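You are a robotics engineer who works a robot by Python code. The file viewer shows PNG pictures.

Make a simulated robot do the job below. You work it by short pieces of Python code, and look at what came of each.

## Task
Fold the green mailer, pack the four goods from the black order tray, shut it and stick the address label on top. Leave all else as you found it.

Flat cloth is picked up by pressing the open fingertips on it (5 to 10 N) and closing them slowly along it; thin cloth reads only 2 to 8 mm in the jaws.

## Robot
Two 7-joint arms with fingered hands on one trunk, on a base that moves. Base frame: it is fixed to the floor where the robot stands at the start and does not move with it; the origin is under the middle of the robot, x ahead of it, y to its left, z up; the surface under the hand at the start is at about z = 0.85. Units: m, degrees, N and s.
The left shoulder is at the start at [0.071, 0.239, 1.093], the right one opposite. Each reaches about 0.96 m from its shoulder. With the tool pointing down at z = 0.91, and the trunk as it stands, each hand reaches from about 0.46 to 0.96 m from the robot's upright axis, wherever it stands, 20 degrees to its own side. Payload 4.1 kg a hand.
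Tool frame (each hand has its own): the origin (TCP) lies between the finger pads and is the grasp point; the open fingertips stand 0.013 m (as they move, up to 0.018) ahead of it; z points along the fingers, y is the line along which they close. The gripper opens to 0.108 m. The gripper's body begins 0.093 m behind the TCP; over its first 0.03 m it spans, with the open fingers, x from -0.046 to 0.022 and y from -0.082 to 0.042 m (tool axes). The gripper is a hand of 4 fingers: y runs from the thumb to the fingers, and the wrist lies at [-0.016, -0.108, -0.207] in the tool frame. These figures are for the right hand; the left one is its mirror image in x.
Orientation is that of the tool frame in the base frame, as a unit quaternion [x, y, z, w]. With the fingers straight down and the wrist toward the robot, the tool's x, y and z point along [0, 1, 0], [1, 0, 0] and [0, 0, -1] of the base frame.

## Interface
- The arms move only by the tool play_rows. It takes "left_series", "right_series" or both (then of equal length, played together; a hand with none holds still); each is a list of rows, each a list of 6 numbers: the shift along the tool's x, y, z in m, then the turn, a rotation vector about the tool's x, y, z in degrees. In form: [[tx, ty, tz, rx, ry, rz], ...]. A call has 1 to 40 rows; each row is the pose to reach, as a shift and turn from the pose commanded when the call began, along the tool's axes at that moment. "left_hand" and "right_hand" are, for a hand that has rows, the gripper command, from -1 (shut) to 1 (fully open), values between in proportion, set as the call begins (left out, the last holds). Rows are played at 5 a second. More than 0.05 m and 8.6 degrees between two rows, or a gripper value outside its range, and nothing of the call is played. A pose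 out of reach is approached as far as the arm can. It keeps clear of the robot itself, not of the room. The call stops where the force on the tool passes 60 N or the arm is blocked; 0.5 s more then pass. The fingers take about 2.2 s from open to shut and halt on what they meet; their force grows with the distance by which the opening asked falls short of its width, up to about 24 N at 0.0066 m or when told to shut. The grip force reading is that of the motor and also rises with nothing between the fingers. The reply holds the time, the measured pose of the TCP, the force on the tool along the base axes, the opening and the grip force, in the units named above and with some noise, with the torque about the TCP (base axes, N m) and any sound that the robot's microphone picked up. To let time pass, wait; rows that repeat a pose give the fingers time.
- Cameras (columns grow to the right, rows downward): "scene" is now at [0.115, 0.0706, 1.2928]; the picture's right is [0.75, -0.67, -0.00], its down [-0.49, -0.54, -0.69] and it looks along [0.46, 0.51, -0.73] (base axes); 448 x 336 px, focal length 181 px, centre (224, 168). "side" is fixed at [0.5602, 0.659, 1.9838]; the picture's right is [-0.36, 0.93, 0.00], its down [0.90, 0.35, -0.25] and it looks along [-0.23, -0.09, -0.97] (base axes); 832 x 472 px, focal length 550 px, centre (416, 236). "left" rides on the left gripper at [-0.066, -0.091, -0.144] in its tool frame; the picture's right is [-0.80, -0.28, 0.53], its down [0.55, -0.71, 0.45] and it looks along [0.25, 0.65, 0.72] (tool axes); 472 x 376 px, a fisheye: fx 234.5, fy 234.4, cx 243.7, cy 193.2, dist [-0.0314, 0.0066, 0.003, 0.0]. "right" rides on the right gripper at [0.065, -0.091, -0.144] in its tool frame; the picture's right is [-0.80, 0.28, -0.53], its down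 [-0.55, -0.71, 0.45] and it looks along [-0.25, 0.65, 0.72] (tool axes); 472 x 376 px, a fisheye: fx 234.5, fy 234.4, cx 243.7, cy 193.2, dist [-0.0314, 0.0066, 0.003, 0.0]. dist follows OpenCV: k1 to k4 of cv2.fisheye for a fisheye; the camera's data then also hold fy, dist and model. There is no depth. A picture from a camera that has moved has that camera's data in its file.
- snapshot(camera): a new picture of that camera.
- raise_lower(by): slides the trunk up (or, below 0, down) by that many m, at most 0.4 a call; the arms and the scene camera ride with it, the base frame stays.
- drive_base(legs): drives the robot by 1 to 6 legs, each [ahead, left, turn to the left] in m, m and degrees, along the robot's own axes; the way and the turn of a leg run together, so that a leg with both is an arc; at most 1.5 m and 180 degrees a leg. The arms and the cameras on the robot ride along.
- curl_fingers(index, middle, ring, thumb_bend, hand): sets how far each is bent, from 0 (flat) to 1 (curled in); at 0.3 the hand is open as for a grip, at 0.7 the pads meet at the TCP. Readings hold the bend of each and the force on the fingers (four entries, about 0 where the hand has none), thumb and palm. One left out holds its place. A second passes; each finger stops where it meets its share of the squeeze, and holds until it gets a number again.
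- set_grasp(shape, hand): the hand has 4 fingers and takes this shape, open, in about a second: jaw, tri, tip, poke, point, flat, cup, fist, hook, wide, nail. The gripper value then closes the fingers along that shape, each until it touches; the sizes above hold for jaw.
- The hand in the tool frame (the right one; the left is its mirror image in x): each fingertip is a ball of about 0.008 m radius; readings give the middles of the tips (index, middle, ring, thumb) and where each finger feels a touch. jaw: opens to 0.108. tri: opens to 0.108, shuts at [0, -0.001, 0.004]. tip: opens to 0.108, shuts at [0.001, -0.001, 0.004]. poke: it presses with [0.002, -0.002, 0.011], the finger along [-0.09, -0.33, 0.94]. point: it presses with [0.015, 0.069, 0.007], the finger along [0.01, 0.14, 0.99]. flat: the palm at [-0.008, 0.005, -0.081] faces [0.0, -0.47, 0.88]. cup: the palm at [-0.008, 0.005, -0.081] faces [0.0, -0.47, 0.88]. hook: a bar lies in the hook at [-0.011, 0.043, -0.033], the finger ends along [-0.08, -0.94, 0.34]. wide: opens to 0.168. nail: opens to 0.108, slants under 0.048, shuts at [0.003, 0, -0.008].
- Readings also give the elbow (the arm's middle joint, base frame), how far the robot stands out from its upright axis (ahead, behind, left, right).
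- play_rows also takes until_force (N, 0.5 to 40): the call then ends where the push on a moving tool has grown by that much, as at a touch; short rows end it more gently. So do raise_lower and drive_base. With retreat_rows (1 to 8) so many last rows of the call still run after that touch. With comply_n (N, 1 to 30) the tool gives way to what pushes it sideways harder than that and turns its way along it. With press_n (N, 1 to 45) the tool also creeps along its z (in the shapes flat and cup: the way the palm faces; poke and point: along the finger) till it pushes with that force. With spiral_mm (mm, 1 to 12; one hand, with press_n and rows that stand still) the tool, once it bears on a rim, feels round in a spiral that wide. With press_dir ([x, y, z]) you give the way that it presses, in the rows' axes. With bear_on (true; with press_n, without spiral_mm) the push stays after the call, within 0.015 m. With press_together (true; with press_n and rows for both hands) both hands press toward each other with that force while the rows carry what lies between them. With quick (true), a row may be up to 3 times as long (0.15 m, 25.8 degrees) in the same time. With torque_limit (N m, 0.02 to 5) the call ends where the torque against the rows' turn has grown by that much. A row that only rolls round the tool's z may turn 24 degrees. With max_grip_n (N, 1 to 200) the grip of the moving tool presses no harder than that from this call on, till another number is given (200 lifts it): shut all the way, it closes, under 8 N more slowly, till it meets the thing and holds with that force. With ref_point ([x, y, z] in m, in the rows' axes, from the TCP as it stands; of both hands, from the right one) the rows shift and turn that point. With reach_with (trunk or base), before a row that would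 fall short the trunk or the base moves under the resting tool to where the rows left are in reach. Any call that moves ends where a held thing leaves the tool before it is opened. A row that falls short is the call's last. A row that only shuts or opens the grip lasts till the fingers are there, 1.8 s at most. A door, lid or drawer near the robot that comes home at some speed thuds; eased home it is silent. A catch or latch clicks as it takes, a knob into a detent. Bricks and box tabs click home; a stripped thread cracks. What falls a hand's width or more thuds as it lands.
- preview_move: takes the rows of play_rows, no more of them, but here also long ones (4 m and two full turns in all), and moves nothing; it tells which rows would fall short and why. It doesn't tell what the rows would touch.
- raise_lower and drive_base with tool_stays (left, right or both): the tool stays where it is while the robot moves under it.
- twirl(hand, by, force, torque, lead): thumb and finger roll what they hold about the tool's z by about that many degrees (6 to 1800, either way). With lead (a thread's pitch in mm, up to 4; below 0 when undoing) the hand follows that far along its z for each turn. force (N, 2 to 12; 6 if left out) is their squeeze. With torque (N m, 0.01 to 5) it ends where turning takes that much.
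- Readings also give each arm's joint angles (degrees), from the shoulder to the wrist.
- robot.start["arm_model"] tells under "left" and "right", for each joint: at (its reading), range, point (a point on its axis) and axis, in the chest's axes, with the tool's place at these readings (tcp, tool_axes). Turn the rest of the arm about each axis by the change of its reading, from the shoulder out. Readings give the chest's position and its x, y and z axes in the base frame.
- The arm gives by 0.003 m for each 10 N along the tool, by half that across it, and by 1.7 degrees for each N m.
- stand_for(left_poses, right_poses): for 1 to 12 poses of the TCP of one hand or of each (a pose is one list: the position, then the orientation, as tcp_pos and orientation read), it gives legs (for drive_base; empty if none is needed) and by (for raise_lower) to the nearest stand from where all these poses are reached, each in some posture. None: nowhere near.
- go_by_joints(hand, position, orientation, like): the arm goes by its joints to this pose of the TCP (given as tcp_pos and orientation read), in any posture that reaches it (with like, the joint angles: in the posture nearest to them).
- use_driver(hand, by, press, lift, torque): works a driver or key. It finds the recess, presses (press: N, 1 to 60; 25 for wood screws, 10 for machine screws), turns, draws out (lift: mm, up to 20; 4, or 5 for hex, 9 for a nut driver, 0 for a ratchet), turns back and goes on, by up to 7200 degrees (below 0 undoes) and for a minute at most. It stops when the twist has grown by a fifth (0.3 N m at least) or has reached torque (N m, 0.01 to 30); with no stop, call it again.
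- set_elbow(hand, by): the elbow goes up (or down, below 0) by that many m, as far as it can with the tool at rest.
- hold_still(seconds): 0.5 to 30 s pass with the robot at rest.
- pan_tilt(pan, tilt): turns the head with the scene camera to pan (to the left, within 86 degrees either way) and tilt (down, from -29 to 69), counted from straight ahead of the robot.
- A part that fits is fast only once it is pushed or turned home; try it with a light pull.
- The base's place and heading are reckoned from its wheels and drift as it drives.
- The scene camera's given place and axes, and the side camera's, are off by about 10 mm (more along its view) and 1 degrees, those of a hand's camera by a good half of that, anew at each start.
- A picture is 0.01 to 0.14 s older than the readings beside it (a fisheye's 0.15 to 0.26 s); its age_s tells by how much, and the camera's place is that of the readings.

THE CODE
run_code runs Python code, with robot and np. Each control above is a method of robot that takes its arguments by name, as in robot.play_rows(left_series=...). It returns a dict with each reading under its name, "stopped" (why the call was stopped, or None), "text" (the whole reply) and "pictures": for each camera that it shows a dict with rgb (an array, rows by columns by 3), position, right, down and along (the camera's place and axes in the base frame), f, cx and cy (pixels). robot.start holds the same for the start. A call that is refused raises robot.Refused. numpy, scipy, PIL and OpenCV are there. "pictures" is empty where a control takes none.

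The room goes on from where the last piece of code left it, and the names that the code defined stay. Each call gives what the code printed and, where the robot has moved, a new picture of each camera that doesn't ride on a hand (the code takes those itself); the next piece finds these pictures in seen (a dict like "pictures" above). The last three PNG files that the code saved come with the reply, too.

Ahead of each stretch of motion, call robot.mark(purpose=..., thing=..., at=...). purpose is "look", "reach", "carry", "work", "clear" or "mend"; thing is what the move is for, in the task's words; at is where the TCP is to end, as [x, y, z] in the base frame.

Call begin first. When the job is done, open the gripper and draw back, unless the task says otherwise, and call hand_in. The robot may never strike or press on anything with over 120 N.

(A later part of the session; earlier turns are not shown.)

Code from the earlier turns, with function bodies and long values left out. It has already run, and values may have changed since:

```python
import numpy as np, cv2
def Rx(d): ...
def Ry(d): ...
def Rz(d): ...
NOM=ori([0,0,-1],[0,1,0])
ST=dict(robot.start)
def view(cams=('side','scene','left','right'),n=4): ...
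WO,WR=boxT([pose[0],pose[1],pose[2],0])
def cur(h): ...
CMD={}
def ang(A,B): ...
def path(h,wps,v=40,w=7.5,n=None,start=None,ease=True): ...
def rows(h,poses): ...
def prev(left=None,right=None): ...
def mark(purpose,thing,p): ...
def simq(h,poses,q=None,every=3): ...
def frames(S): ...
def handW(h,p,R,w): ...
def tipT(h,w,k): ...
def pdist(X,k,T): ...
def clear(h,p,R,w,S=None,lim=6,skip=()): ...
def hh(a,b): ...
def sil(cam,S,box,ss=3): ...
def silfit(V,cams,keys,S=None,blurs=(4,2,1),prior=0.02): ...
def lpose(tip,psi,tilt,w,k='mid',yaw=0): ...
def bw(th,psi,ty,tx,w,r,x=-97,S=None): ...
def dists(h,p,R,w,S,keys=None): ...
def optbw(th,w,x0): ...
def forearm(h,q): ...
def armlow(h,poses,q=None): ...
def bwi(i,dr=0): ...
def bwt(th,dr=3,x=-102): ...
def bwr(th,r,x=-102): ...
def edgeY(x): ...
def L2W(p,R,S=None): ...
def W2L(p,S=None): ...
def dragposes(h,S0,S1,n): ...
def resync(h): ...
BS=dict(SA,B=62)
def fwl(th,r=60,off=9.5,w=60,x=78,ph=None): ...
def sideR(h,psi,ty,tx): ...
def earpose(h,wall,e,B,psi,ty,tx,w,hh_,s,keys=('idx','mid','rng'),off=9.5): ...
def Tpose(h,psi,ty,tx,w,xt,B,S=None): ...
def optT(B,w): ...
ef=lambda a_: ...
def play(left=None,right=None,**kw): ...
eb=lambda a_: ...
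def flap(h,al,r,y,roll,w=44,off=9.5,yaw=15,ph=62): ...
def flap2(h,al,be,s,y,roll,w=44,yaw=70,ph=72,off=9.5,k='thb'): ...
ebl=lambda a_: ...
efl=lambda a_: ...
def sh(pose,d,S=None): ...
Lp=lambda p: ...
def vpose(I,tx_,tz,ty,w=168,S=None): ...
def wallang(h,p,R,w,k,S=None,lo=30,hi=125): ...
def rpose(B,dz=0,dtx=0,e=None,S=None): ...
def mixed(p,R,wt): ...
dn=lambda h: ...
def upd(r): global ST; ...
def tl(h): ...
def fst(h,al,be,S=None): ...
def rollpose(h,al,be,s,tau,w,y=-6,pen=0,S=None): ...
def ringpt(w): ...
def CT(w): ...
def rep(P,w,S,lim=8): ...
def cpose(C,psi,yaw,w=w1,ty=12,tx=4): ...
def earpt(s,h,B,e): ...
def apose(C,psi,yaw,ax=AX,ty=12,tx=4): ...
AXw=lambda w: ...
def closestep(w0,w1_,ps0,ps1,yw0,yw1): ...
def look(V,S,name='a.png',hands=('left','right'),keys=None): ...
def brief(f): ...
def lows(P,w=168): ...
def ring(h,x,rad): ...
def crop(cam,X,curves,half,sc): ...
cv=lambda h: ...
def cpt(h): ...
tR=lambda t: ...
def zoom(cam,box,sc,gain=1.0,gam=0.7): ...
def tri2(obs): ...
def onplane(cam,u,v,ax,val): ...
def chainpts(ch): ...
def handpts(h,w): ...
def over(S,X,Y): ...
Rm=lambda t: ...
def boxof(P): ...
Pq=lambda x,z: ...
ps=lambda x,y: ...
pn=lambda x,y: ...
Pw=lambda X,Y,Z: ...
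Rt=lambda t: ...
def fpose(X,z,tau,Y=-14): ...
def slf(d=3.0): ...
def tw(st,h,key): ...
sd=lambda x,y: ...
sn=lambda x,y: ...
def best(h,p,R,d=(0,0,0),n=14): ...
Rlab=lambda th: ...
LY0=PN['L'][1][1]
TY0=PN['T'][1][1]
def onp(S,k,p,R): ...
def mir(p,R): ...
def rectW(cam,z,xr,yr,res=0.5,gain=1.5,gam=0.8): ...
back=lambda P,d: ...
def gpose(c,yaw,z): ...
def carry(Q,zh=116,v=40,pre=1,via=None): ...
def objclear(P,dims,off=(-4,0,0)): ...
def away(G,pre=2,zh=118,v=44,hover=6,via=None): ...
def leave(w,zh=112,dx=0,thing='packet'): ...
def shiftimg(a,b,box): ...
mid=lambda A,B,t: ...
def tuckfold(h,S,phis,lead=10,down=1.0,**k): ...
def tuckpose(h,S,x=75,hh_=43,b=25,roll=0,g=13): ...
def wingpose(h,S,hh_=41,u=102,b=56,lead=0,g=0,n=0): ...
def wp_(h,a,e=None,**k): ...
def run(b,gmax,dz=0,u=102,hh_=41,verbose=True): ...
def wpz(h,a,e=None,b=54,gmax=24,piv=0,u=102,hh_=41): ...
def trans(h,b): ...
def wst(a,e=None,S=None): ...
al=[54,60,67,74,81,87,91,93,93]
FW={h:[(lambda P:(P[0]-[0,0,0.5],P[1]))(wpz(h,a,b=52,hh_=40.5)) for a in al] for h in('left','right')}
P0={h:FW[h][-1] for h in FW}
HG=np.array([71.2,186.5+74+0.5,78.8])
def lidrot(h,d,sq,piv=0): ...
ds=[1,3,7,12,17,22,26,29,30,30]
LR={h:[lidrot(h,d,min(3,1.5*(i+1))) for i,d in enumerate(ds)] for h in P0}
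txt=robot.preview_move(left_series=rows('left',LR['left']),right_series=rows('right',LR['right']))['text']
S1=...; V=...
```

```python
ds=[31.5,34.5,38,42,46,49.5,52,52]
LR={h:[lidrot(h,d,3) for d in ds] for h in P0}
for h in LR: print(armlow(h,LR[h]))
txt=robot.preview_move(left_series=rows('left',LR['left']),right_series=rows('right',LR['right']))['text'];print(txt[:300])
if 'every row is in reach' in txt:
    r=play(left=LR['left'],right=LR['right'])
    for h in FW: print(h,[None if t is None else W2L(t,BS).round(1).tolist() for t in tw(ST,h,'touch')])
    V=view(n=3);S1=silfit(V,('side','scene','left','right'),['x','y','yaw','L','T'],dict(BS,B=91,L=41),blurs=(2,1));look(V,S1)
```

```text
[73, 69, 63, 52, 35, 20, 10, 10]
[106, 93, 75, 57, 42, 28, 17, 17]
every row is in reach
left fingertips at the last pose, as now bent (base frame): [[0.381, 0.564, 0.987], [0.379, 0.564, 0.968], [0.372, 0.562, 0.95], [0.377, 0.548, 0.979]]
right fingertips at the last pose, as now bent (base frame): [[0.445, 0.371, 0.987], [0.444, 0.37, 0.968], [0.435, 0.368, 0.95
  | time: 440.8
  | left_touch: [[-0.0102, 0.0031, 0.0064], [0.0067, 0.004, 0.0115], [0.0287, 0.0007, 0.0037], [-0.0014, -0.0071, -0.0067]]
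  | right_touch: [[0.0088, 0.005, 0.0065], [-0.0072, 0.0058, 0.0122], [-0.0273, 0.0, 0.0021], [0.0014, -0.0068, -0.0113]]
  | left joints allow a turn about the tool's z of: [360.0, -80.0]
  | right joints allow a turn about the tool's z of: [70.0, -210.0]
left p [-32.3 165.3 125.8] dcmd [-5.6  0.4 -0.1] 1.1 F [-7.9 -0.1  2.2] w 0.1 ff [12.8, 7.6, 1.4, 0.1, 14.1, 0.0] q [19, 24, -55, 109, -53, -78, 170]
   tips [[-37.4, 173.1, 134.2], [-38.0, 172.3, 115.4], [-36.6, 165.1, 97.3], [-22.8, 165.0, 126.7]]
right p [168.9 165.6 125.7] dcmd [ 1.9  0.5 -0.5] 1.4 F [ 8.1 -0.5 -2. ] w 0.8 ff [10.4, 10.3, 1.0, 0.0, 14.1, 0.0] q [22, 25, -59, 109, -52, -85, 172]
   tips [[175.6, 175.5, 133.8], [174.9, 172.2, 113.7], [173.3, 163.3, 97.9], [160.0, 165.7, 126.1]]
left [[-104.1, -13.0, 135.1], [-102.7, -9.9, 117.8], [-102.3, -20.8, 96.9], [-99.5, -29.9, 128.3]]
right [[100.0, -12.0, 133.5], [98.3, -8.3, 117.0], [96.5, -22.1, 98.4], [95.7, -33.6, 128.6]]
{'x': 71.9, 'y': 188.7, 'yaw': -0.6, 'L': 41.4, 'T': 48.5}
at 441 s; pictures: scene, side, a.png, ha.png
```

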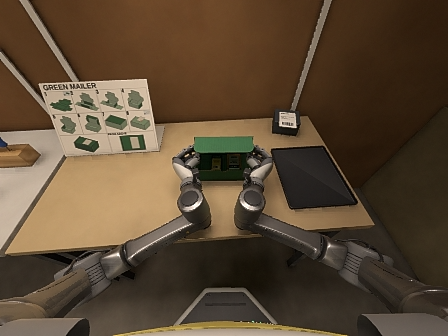

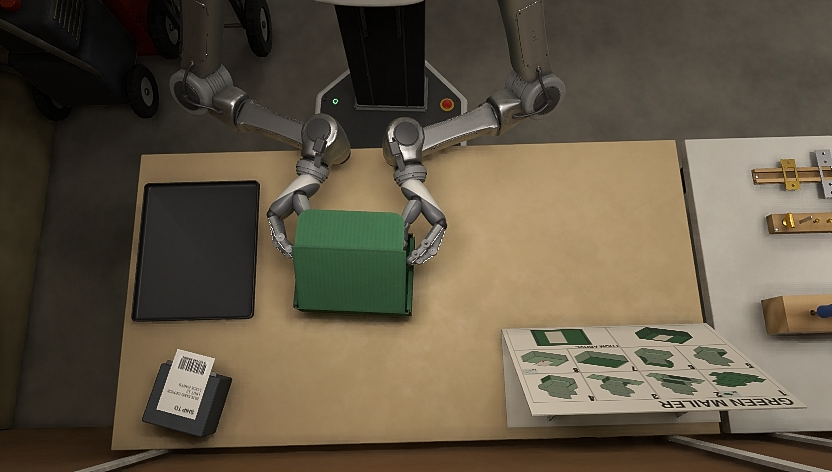

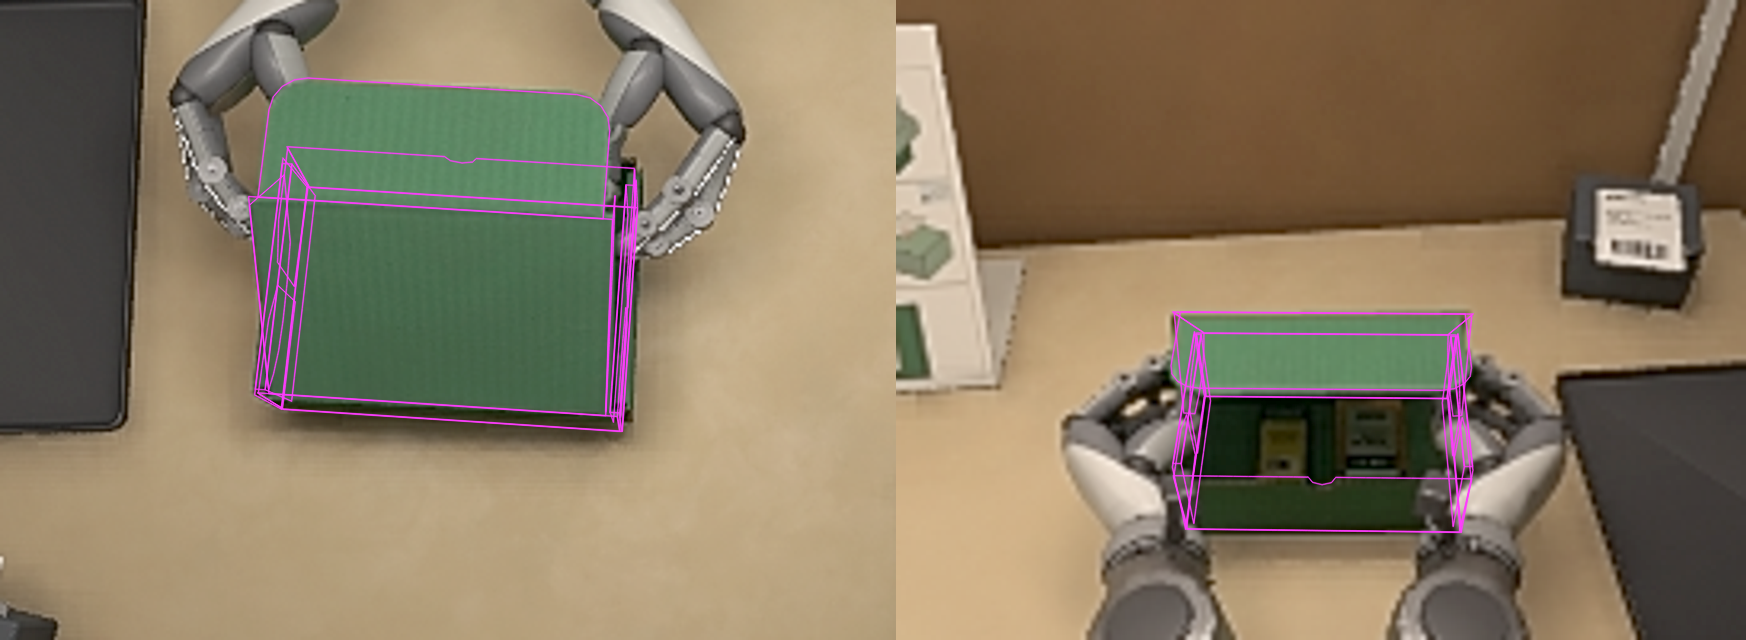

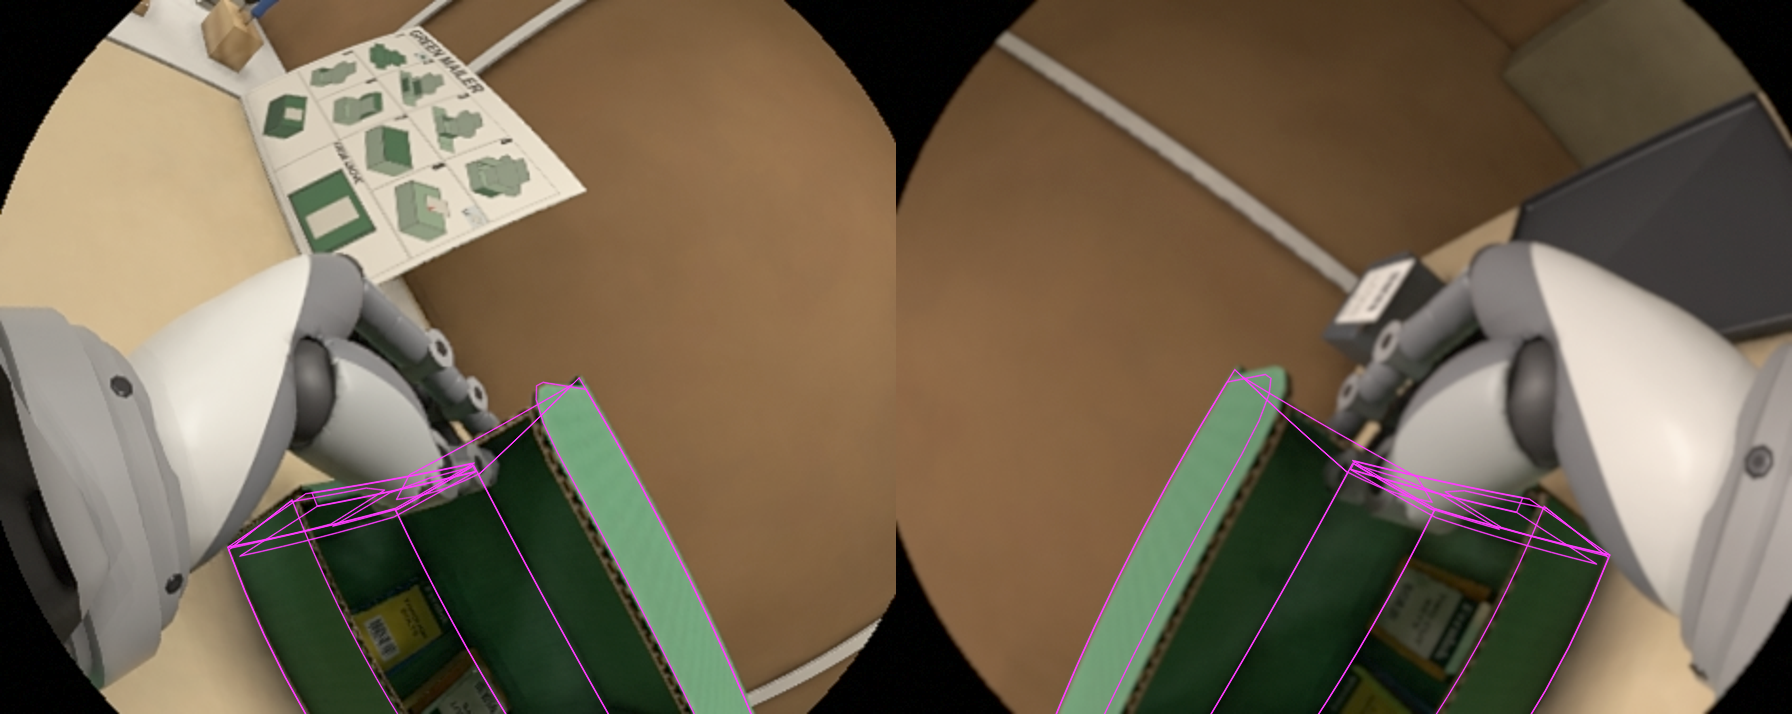

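```python
M=0
for h in('left','right'):
    F=np.array(ST[h+'_force'])@WR;m=np.array(ST[h+'_moment'])@WR;M=M+m+np.cross((cur(h)[0]-HG)/1000,F)
print('moment about hinge',M.round(2))
BS.update(x=70.0,y=187.0,yaw=-0.2,B=91,L=41.4,T=50,wl=90,wr=90,F=84)
def es(e,ph,S=None): return dict(S or BS,L=180-e-91,T=ph)
def thumbon(e,ph,pitch,X=-20,ht=42,w=60,gap=9.3,yaw=0,S=None):
    S=es(e,ph,S);c,_=onp(S,'T',[X,TY0+ht,-gap],np.eye(3));R=Rz(S['yaw']+yaw)@Rx(pitch)@NOM
    return c-R@tipT('right',w,'thb'),R
def fgap(P,e,ph,w=60,S=None):
    Rk,t=frames(es(e,ph,S))['L'];return [(Rk.T@(P[0]+P[1]@tipT('right',w,k)-t)-[0,LY0,0]).round(1).tolist() for k in('idx','mid')]
for e,ph,pi in((47.6,50,0),(47.6,62,0),(47,76,0),(46,90,0),(43,102,2),(38,108,7),(30,108,15),(22,108,23)):
    P=thumbon(e,ph,pi);print(e,ph,pi,P[0].round(),fgap(P,e,ph),clear('right',*P,60,es(e,ph),lim=6),best('right',*P,n=6))
p,R=cur('right');R=CMD['right'][1]
E=thumbon(47.6,50,0);E1=(E[0]+[0,0,8],E[1])
wp=[(p+[4,-20,2],R),(p+[10,-46,6],R),(p+[52,-62,40],mid(R,E[1],.22)),(p+[45,-48,100],mid(R,E[1],.55)),(E[0]+[45,-8,34],mid(R,E[1],.9)),E1]
PA=path('right',wp,v=30,w=8.2,start=(p+[3,0,0],R))
pl,Rl=cur('left')
for i,(p_,R_) in enumerate(PA): print(i,p_.round(),clear('right',p_,R_,min(60,20+8*i),lim=9),hh((pl,Rl,3),(p_,R_,60)))
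simq('right',PA);print(armlow('right',PA));prev(right=PA)
```

```text
moment about hinge [-0.26  0.38 -0.09]
47.6 50 0 [ 46. 158. 195.] [[-32.1, 126.6, -29.0], [-13.5, 126.6, -29.0]] ['T:thbT 0'] [61, 20, -52, 113, 29, -112, 77] el[353, -11, 235]
47.6 62 0 [ 46. 157. 187.] [[-32.1, 120.4, -22.5], [-13.5, 120.4, -22.5]] ['T:thbT 1'] [105, 35, -95, 97, -112, 68, -87] el[362, 9, 532]
47 76 0 [ 46. 158. 175.] [[-32.1, 111.1, -16.1], [-13.5, 111.1, -16.1]] ['T:thbT 0'] [86, 34, -72, 98, -125, 85, -97] el[392, 23, 419]
46 90 0 [ 46. 160. 163.] [[-32.1, 100.3, -11.7], [-13.5, 100.3, -11.7]] ['L:idxT 3', 'T:thbT 0'] [120, 27, -119, 95, -103, 48, -78] el[290, -18, 601]
43 102 2 [ 46. 162. 150.] [[-32.1, 90.4, -9.7], [-13.5, 90.4, -9.7]] ['L:idxT 1', 'T:thbT 1'] [93, 34, -85, 98, -124, 76, -88] el[377, 23, 458]
38 108 7 [ 46. 160. 139.] [[-32.1, 85.9, -9.9], [-13.5, 85.9, -9.9]] ['L:midT 1', 'T:thbT 1'] [66, 29, -73, 116, 27, -98, 94] el[398, -1, 280]
30 108 15 [ 46. 153. 124.] [[-32.1, 85.9, -9.9], [-13.5, 85.9, -9.9]] ['L:midT 1', 'T:thbT 0'] [32, -2, -42, 109, -21, -98, 46] el[261, -159, 74]
22 108 23 [ 46. 147. 109.] [[-32.1, 85.9, -9.9], [-13.5, 85.9, -9.9]] ['L:idxT 1', 'T:thbT 0'] [38, 13, -59, 112, -18, -96, 68] el[347, -116, 100]
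0 [173. 150. 127.] ['wr:midT 7'] wrist0-wrist0 72
1 [178. 121. 131.] [] wrist0-wrist0 82
2 [193. 111. 140.] [] wrist0-wrist0 115
3 [212. 105. 153.] [] wrist0-wrist0 152
4 [221. 104. 166.] [] cam20-cam20 173
5 [220. 105. 182.] [] cam20-cam20 179
6 [219. 108. 200.] [] cam20-thb1 186
7 [217. 112. 216.] [] cam20-thb2 187
8 [215. 116. 225.] [] cam20-thbT 188
9 [207. 122. 227.] [] cam20-thbT 185
10 [183. 129. 228.] [] cam20-thb2 170
11 [155. 136. 229.] [] cam20-thb1 151
12 [126. 142. 229.] [] cam20-thb1 134
13 [ 98. 148. 229.] [] cam20-thb1 119
14 [ 71. 154. 222.] [] thb0-thbT 105
15 [ 53. 157. 209.] [] thb1-thbT 86
16 [ 46. 158. 203.] ['T:thbT 8'] thb1-thbT 78
0 [18, 24, -57, 110, -55, -81, 170] elbow [ 441. -233.   52.] 
3 [15, 36, -57, 128, -45, -83, 152] elbow [ 514. -250.   81.] 
6 [27, 46, -54, 141, -18, -90, 130] elbow [ 558. -186.  150.] 
9 [29, 24, -30, 140, 1, -105, 81] elbow [ 436. -153.   94.] 
12 [49, 26, -42, 130, 19, -113, 83] elbow [418. -54. 187.] 
15 [62, 22, -52, 115, 31, -112, 79] elbow [363.  -8. 245.] 
16 [62, 21, -53, 114, 31, -112, 79] elbow [356.  -7. 246.] 
[22, 33, 58, 86, 107, 119, 135, 102, 84, 77, 79, 93, 144, 180, 197, 202, 204]
every row is in reach
right fingertips at the last pose, as now bent (base frame): [[0.397, 0.498, 1.051], [0.402, 0.479, 1.051], [0.404, 0.461, 1.057], [0.383, 0.485, 1.053]]
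at 441 s; pictures: scene, side
```

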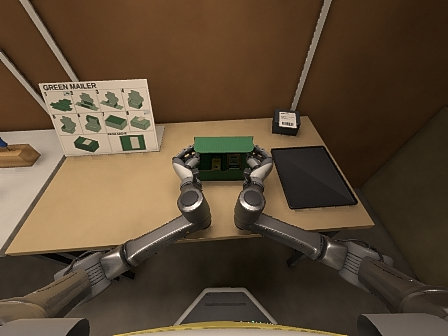

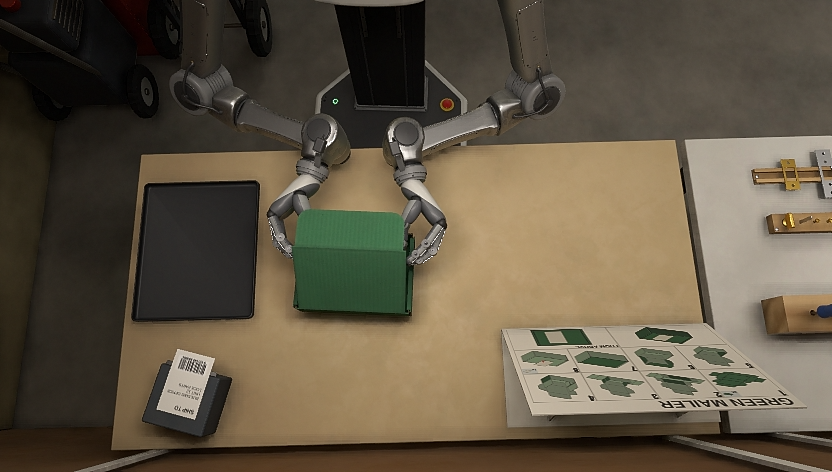

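```python
res=[]
Rl=CMD['left'][1]
RP=[(thumbon(e,ph,pi,X=-40),es(e,ph)) for e,ph,pi in((47.6,60,12),(44,100,8),(22,108,23))]
for yaw in(-20,-35,-50,-65):
  for tl_ in(0,15,30,45):
    for w in(40,60,80):
      for X in(-70,-85,-98):
        R=Rz(BS['yaw'])@Ry(-tl_)@Rz(yaw)@NOM
        c=L2W([X,74+1.3+8.3,52],np.eye(3))[0];p=c-R@tipT('left',w,'idx')
        Xh,r_,N=handW('left',p,R,w);keep=np.array([not(n.startswith('idx') and n!='idx0') for n in N]);m=99
        for P,S in RP:
            T=frames(S);m=min(m,min((pdist(Xh[keep],k,T)-r_[keep]).min() for k in('L','T','wl','ol','B','sl')))
        if m>7: res.append((round(ang(Rl,R)),yaw,tl_,w,X,round(m),[hh((p,R,w),(*P,60)) for P,S in RP]))
for x in sorted(res)[:22]: print(x)
```

```text
(88, -20, 45, 80, -98, 7, ['idx0-idxT 133', 'idx0-idxT 108', 'idx1-idxT 101'])
(96, -20, 30, 60, -98, 7, ['cam20-thb1 97', 'cam20-thb0 92', 'cam20-palm00 80'])
(97, -35, 45, 40, -98, 9, ['idx0-idxT 134', 'idx0-idxT 109', 'idx2-idxT 103'])
(97, -35, 45, 60, -98, 9, ['idx0-idxT 136', 'idx0-idxT 109', 'idx1-idxT 102'])
(97, -35, 45, 80, -98, 8, ['idx0-idxT 137', 'idx0-idxT 109', 'idx1-idxT 101'])
(106, -35, 30, 40, -98, 11, ['idx0-idxT 115', 'idx0-idxT 95', 'idx0-idxT 98'])
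(106, -35, 30, 60, -98, 8, ['idx0-idxT 116', 'idx0-idxT 95', 'idx0-idxT 95'])
(106, -35, 30, 60, -85, 9, ['idx0-idxT 107', 'idx0-idxT 85', 'idx0-idxT 88'])
(106, -20, 15, 40, -98, 7, ['cam20-thb1 56', 'cam20-thb0 49', 'cam20-idx0 38'])
(106, -20, 15, 60, -98, 8, ['cam20-thb1 58', 'cam20-thb0 51', 'cam20-palm00 41'])
(107, -50, 45, 40, -98, 11, ['idx0-idxT 134', 'idx0-idxT 106', 'idx1-idxT 101'])
(107, -50, 45, 60, -98, 8, ['idx0-idxT 137', 'idx0-idxT 108', 'idx1-idxT 101'])
(107, -50, 45, 80, -98, 8, ['idx0-idxT 140', 'idx0-idxT 110', 'idx1-idxT 101'])
(116, -50, 30, 40, -98, 12, ['idx0-idxT 115', 'idx0-idxT 94', 'idx0-idxT 95'])
(116, -50, 30, 40, -85, 10, ['idx0-idxT 107', 'idx0-idxT 85', 'idx0-idxT 88'])
(116, -50, 30, 60, -85, 8, ['idx0-idxT 110', 'idx0-idxT 87', 'idx0-idxT 87'])
(116, -50, 30, 60, -70, 8, ['idx0-idxT 101', 'idx0-idxT 77', 'idx0-idxT 79'])
(116, -35, 15, 40, -98, 12, ['palm00-idxT 91', 'palm00-idx2 77', 'cam20-idx0 72'])
(116, -35, 15, 60, -98, 10, ['palm00-idxT 93', 'idx0-idxT 76', 'cam20-idx0 78'])
(116, -35, 15, 60, -85, 10, ['palm00-idxT 82', 'palm00-idxT 67', 'cam20-idx0 66'])
(117, -65, 45, 40, -98, 9, ['idx0-idxT 132', 'idx0-idxT 103', 'idx1-idxT 98'])
(117, -65, 45, 80, -98, 8, ['idx0-idxT 142', 'idx0-idxT 110', 'idx1-idxT 101'])
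at 441 s; pictures: none, as the robot has not moved
```

```python
p,_=cur('right');R=CMD['right'][1]
E=thumbon(47.6,50,12,X=-35);E1=(E[0]+[0,0,8],E[1])
wp=[(p+[4,-20,2],R),(p+[10,-46,6],R),(p+[52,-60,40],mid(R,E[1],.22)),(p+[45,-42,100],mid(R,E[1],.55)),(E[0]+[45,-6,32],mid(R,E[1],.9)),E1]
PA=[(p+[1,0,0],R),(p+[2,-3,0],R)]+path('right',wp,v=32,w=8.2,start=(p+[2,-3,0],R))
pl,Rl=cur('left');PLh=(np.array([pl[0]-0.5,*CMD['left'][0][1:]]),CMD['left'][1])
bad=[(i,c) for i,(p_,R_) in enumerate(PA[3:]) for c in clear('right',p_,R_,min(60,30+8*i),lim=6)];print(len(PA),bad,min(armlow('right',PA)))
txt=robot.preview_move(left_series=rows('left',[PLh]*len(PA)),right_series=rows('right',PA))['text'];print(txt[:200])
if not bad and 'every row is in reach' in txt:
    mark('reach','tuck flap of the lid',E[0])
    r=play(left=[PLh],right=PA+[PA[-1]],rg=60)
    V=view(n=3);S1=silfit(V,('side','scene','left','right'),['x','y','yaw','L','T'],BS,blurs=(2,1));look(V,S1)
```

```text
19 [] 17
every row is in reach
left fingertips at the last pose, as now bent (base frame): [[0.379, 0.57, 0.986], [0.377, 0.57, 0.968], [0.371, 0.568, 0.95], [0.375, 0.554, 0.979]]
right fingertips at the last
  | time: 445.3
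  | left_touch: [[-0.0085, -0.0012, 0.006], [0.0096, 0.0002, 0.006], [0.0272, 0.0001, 0.0022], [-0.001, -0.0052, 0.0013]]
  | left joints allow a turn about the tool's z of: [350.0, -80.0]
  | right joints allow a turn about the tool's z of: [70.0, -260.0]
left p [-33.2 164.4 126.1] dcmd [-0.4 -0.4  0.2] 0.3 F [1.  0.1 1.2] w 0.0 ff [7.0, 2.4, 1.6, 0.0, 12.2, 0.1] q [17, 24, -54, 109, -53, -76, 169]
   tips [[-36.1, 170.9, 133.9], [-37.2, 169.0, 115.2], [-38.3, 163.6, 99.1], [-23.6, 162.8, 127.8]]
right p [ 29.3 159.2 210.3] dcmd [-2.1  2.8 -1. ] 0.3 F [ 0.7 -0.2  0.1] w 58.4 ff [0.0, 0.0, 0.0, 0.0, 0.0, 0.1] q [70, 26, -67, 119, 27, -106, 92]
   tips [[20.5, 196.3, 213.8], [39.7, 196.9, 214.2], [57.7, 195.9, 217.8], [33.8, 123.1, 200.4]]
{'x': 73.5, 'y': 179.6, 'yaw': -4.9, 'L': 40.9, 'T': 47.0}
at 445 s; pictures: scene, side, a.png, ha.png
```

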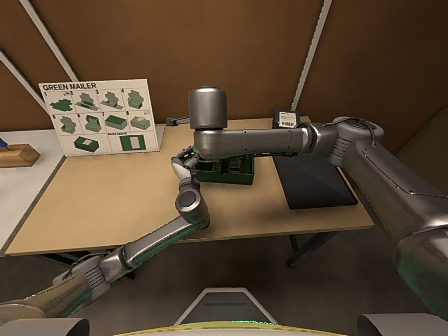

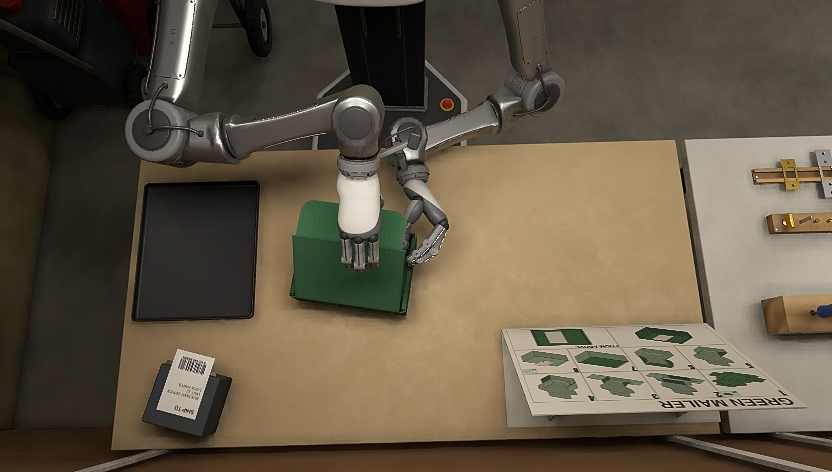

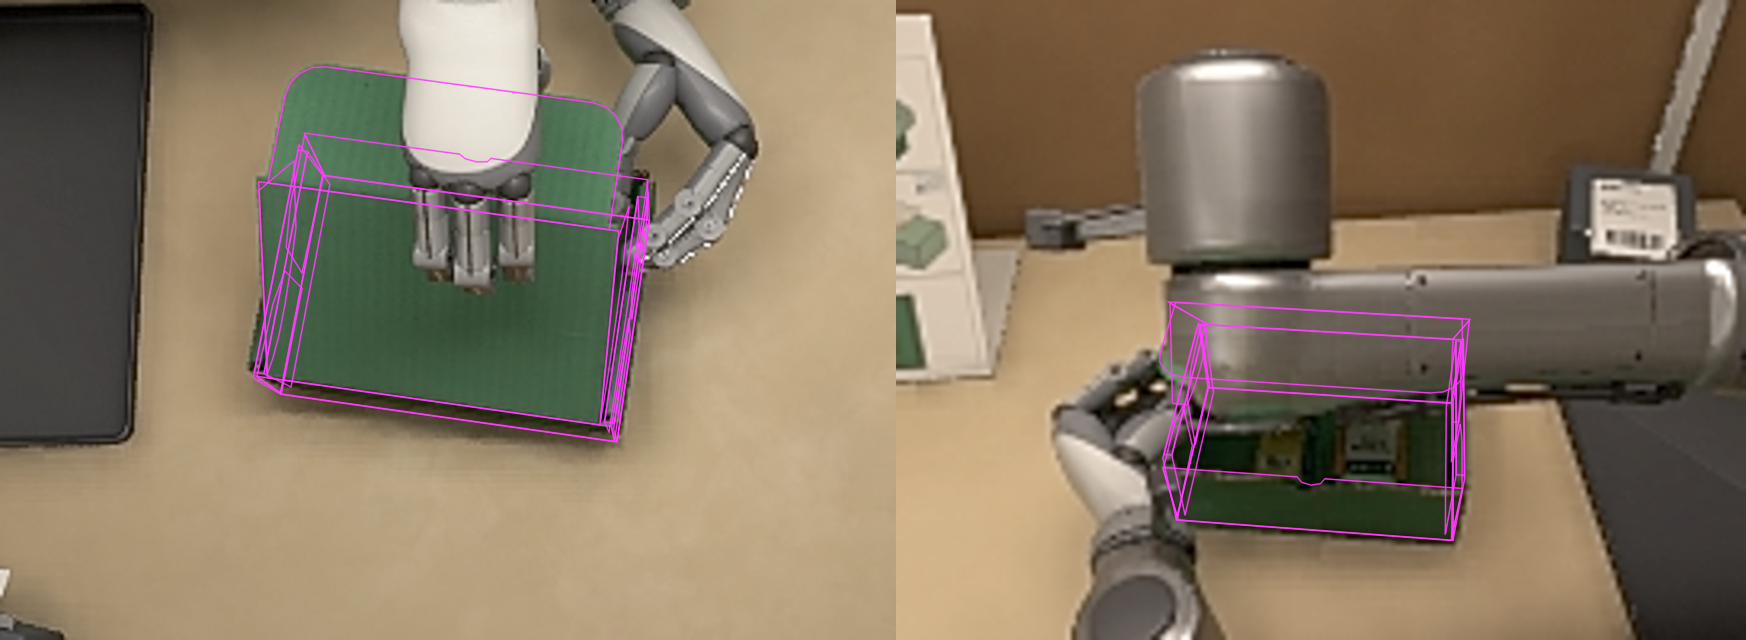

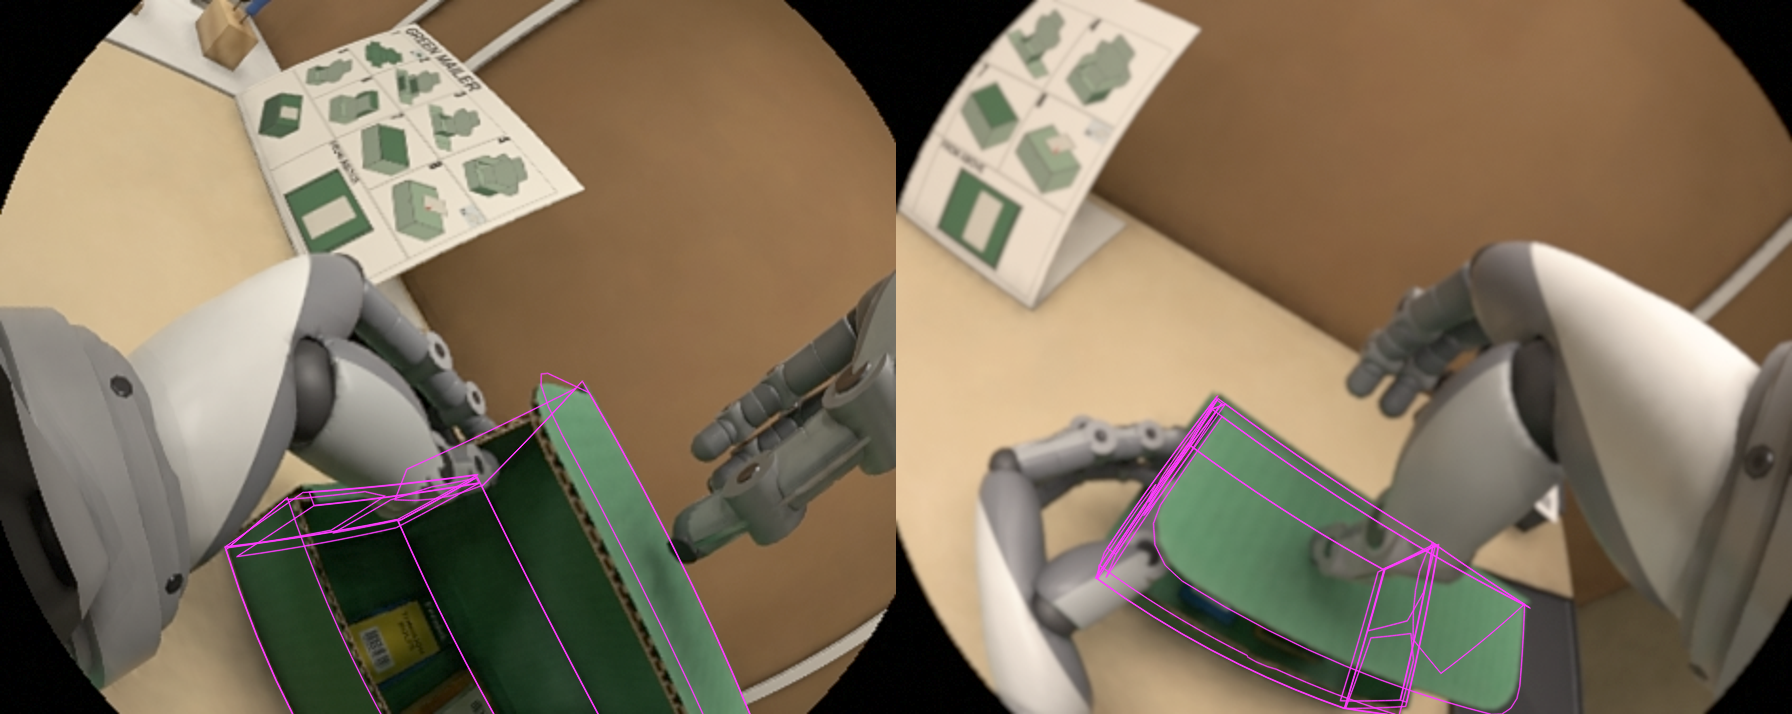

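```python
BS.update(x=72.5,y=178.8,yaw=-5.0,L=41,T=49)
TH=[thumbon(48,ph,pi,X=-38) for ph,pi in((44,12),(52,11.5),(60,11),(66,10.5),(68,10))]
mark('work','tuck flap of the lid (fold it down)',TH[-1][0])
r=play(right=path('right',[TH[0]],v=8,w=4,ease=False)+TH[1:])
print(tw(ST,'right','touch') if 'right_touch' in r else None)
def backpose(S,gap=0.5,X=-90,w=50):
    R=Rz(S['yaw'])@Ry(-30)@Rz(-35)@NOM;c=L2W([X,74+1.3+7.5+gap,52],np.eye(3),S)[0];return c-R@tipT('left',w,'idx'),R
BP=backpose(BS,gap=9)
p,_=cur('left');R=CMD['left'][1]
wp=[(p+[-5,-20,1],R),(p+[-14,-46,2],R),(p+[-58,-52,4],mid(R,BP[1],.2)),(p+[-82,10,0],mid(R,BP[1],.55)),(BP[0]+[-36,6,32],mid(R,BP[1],.92)),BP]
PB=[(p+[0,0,0],R),(p+[-1,-3,0],R)]+path('left',wp,v=32,w=8.2,start=(p+[-1,-3,0],R))
S=es(48,68)
for i,(p_,R_) in enumerate(PB): print(i,p_.round(),clear('left',p_,R_,min(50,8+9*i),S,lim=9),hh((p_,R_,50),(*TH[-1],60)))
simq('left',PB);print(armlow('left',PB));prev(left=PB)
V=view(n=3);S1=silfit(V,('side','scene','left','right'),['x','y','yaw','L','T'],S,blurs=(2,1));look(V,S1)
```

```text
| time: 447.2
  | left_touch: [[-0.009, -0.0013, 0.0067], [0.0107, -0.0005, 0.0062], [0.0277, -0.0002, 0.0016], [-0.0014, -0.0045, 0.0016]]
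  | right_touch: [-, -, -, [0.0001, -0.0423, 0.0114]]
  | right joints allow a turn about the tool's z of: [60.0, -270.0]
right p [ 28.6 151.7 190.7] dcmd [ 0.1 -1.   1.1] 0.2 F [-0.6  1.1  0.5] w 59.9 ff [0.1, 0.0, 0.0, 0.0, 0.6, 0.1] q [71, 26, -70, 118, 30, -108, 99]
   tips [[22.8, 189.4, 193.1], [42.0, 188.5, 193.4], [59.9, 186.2, 196.8], [29.3, 115.6, 182.1]]
[None, None, None, [25.1, 112.1, 172.1]]
0 [-34. 164. 126.] ['wl:thbT 1'] thb1-thbT 46
1 [-35. 161. 126.] ['wl:thbT 5'] thb1-thbT 46
2 [-38. 145. 127.] ['wl:thbT 6'] thb1-thbT 47
3 [-49. 118. 128.] [] thbT-thbT 56
4 [-66. 114. 129.] [] thbT-thbT 71
5 [-84. 113. 130.] [] thbT-thbT 89
6 [-94. 113. 130.] [] thbT-thbT 102
7 [-102.  120.  129.] [] thbT-thbT 111
8 [-108.  134.  129.] [] cam20-cam20 116
9 [-113.  151.  128.] [] cam20-cam20 116
10 [-115.  168.  126.] [] cam20-cam20 117
11 [-115.  184.  124.] [] cam20-cam20 120
12 [-110.  206.  118.] [] cam20-cam20 123
13 [-102.  230.  108.] [] cam20-cam20 130
14 [-91. 250.  95.] [] idx2-idxT 137
15 [-78. 263.  82.] [] idx0-idxT 137
16 [-60. 263.  64.] [] idx0-idxT 126
17 [-42. 260.  48.] [] idx0-idxT 115
18 [-35. 258.  42.] [] idx0-idxT 111
0 [17, 24, -53, 109, -53, -76, 169] elbow [-284. -248.   51.] 
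3 [12, 27, -55, 116, -56, -77, 168] elbow [-307. -284.   49.] 
6 [13, 50, -55, 121, -51, -56, 167] elbow [-432. -295.  135.] 
9 [21, 63, -54, 113, -51, -29, 170] elbow [-480. -265.  215.] 
12 [29, 59, -46, 95, -59, 5, 167] elbow [-461. -218.  218.] 
15 [41, 47, -46, 72, -60, 32, 148] elbow [-397. -134.  212.] 
18 [46, 42, -52, 65, -63, 38, 143] elbow [-361. -101.  213.] 
[11, 11, 16, 26, 29, 32, 36, 42, 50, 60, 73, 85, 94, 98, 100, 102, 100, 93, 91]
every row is in reach
left fingertips at the last pose, as now bent (base frame): [[0.462, 0.583, 0.896], [0.471, 0.598, 0.889], [0.478, 0.614, 0.885], [0.452, 0.595, 0.889]]
{'x': 73.8, 'y': 179.4, 'yaw': -5.3, 'L': 40.7, 'T': 60.4}
at 447 s; pictures: scene, side, a.png, ha.png
```

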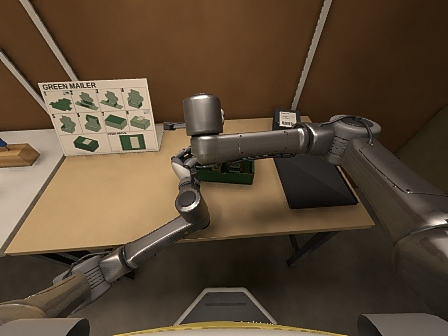

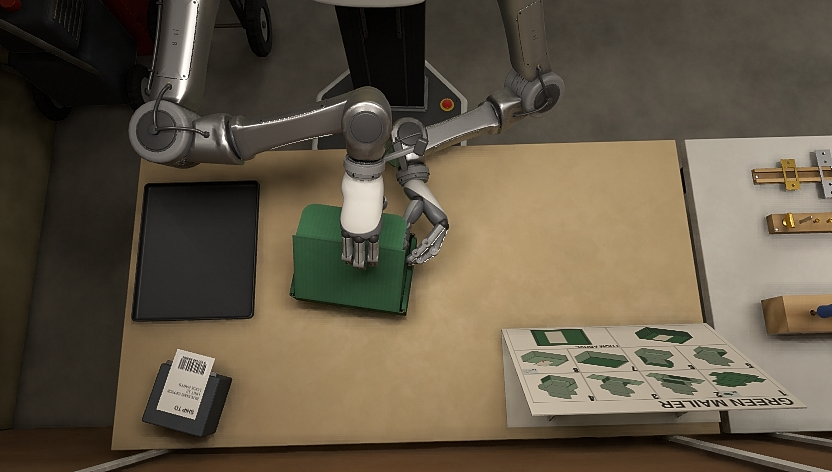

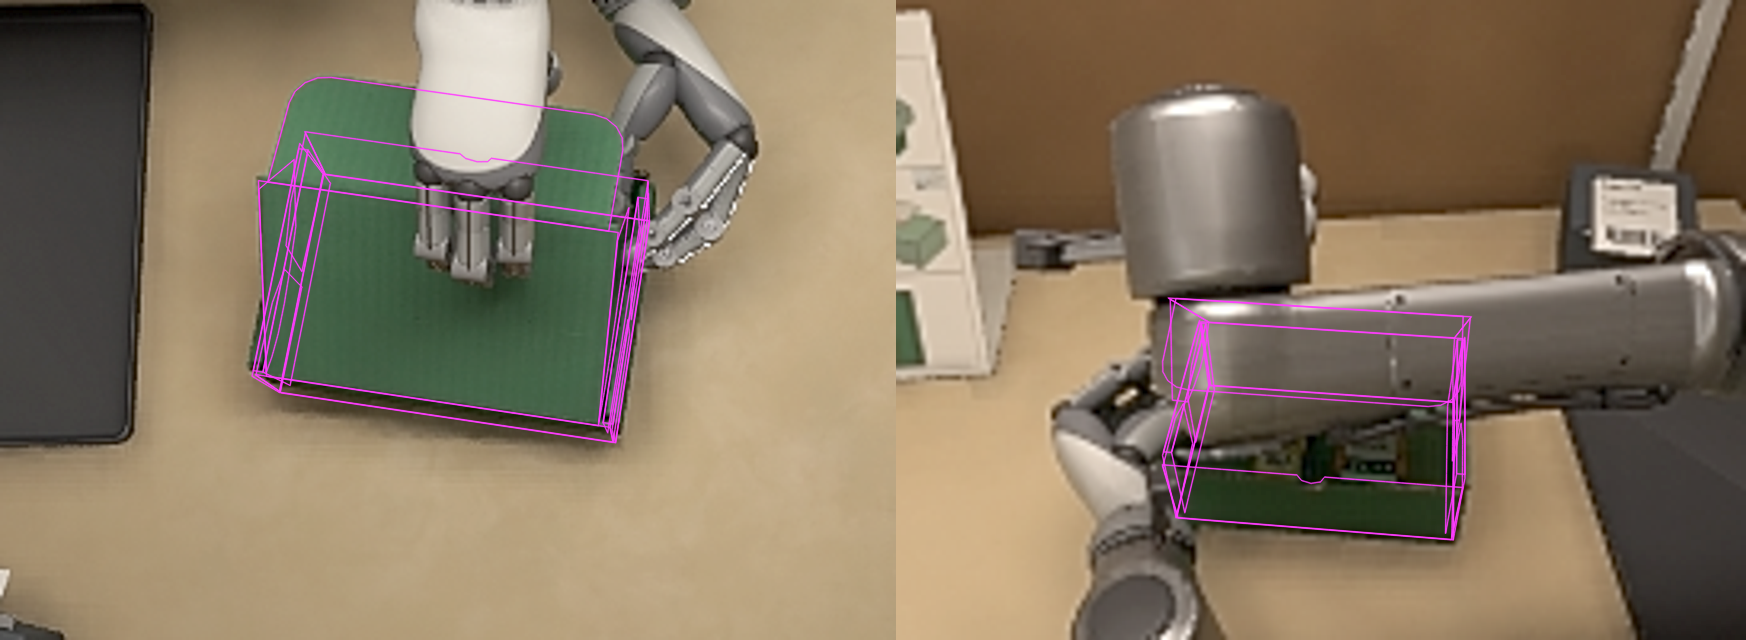

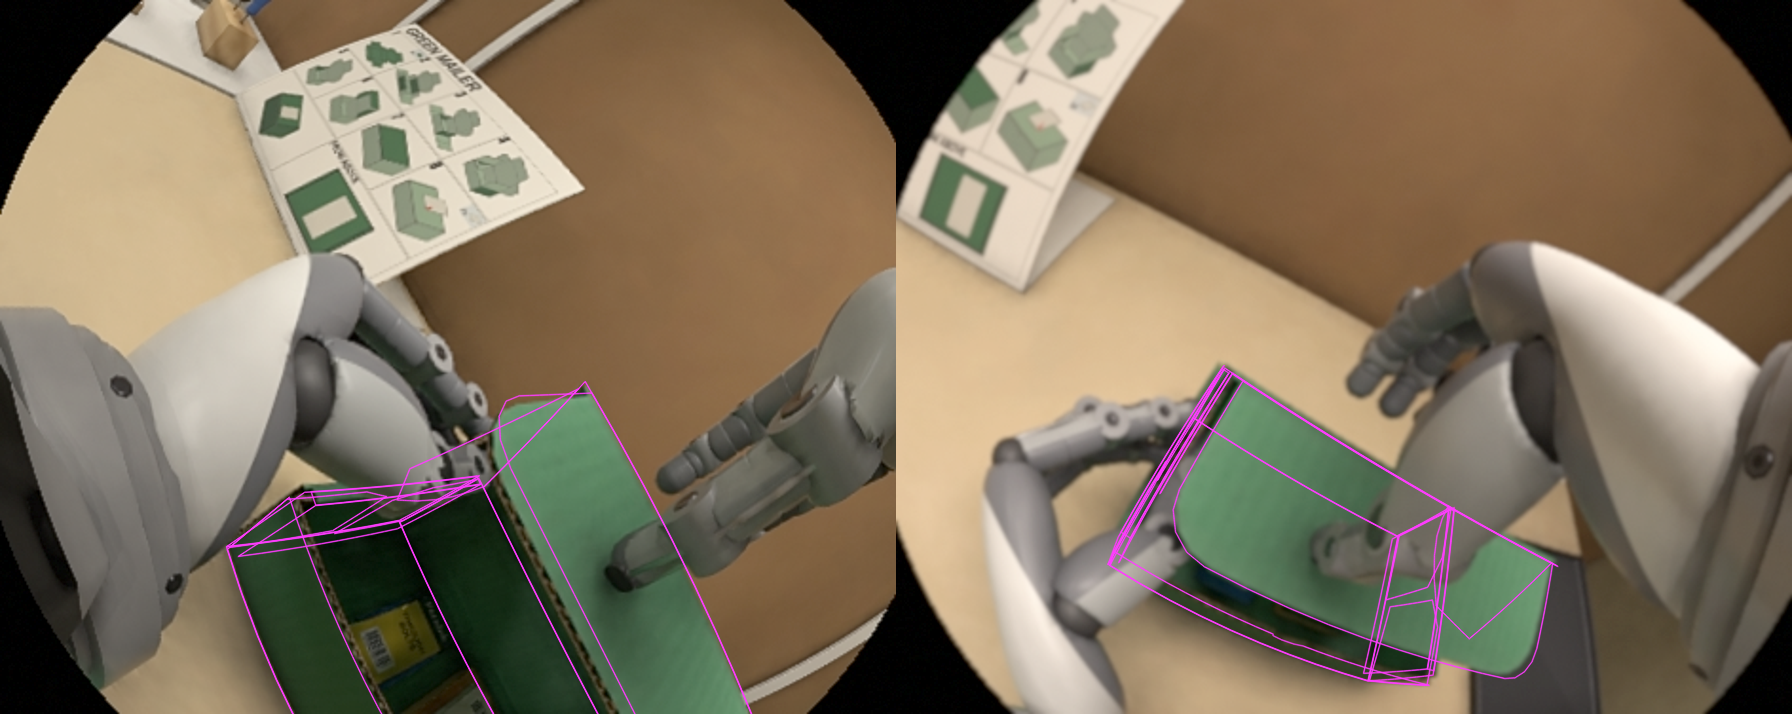

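```python
RR=[thumbon(48,ph,10,X=-38) for ph in np.interp(np.arange(len(PB)+1),[0,2,4,8],[70,72,74,80])]
mark('reach','back wall of the mailer (to steady it)',BP[0])
r=play(left=PB+[PB[-1]],right=RR,lg=50)
print(tw(ST,'right','touch') if 'right_touch' in r else None)
V=view(n=3);S1=silfit(V,('side','scene','left','right'),['x','y','yaw','L','T'],es(48,76),blurs=(4,2,1));look(V,S1)
```

```text
| time: 452.3
  | right_touch: [-, -, -, [-0.0008, -0.04, 0.0112]]
  | left joints allow a turn about the tool's z of: [60.0, -80.0]
  | right joints allow a turn about the tool's z of: [60.0, -270.0]
left p [-35.4 259.5  43.5] dcmd [0.  1.3 1. ] 0.3 F [ 0.2 -0.3 -0.4] w 49.3 ff [0.0, 0.1, 0.0, 0.1, 0.1, 0.0] q [55, 48, -73, 70, -38, 26, 131]
   tips [[-8.3, 279.6, 52.8], [-21.1, 291.0, 45.4], [-34.6, 302.8, 40.9], [-54.1, 235.9, 30.7]]
right p [ 27.3 153.7 182.3] dcmd [-1.4 -1.   1.5] 0.2 F [ 0.2 -0.5  2. ] w 59.6 ff [0.1, 0.0, 0.0, 0.0, 1.6, 0.1] q [71, 26, -72, 118, 29, -107, 100]
   tips [[21.5, 191.5, 184.7], [40.7, 190.5, 185.0], [58.6, 188.2, 188.4], [27.6, 117.9, 172.5]]
[None, None, None, [24.8, 116.3, 164.3]]
{'x': 72.0, 'y': 179.8, 'yaw': -5.2, 'L': 41.2, 'T': 73.5}
at 452 s; pictures: scene, side, a.png, ha.png
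```

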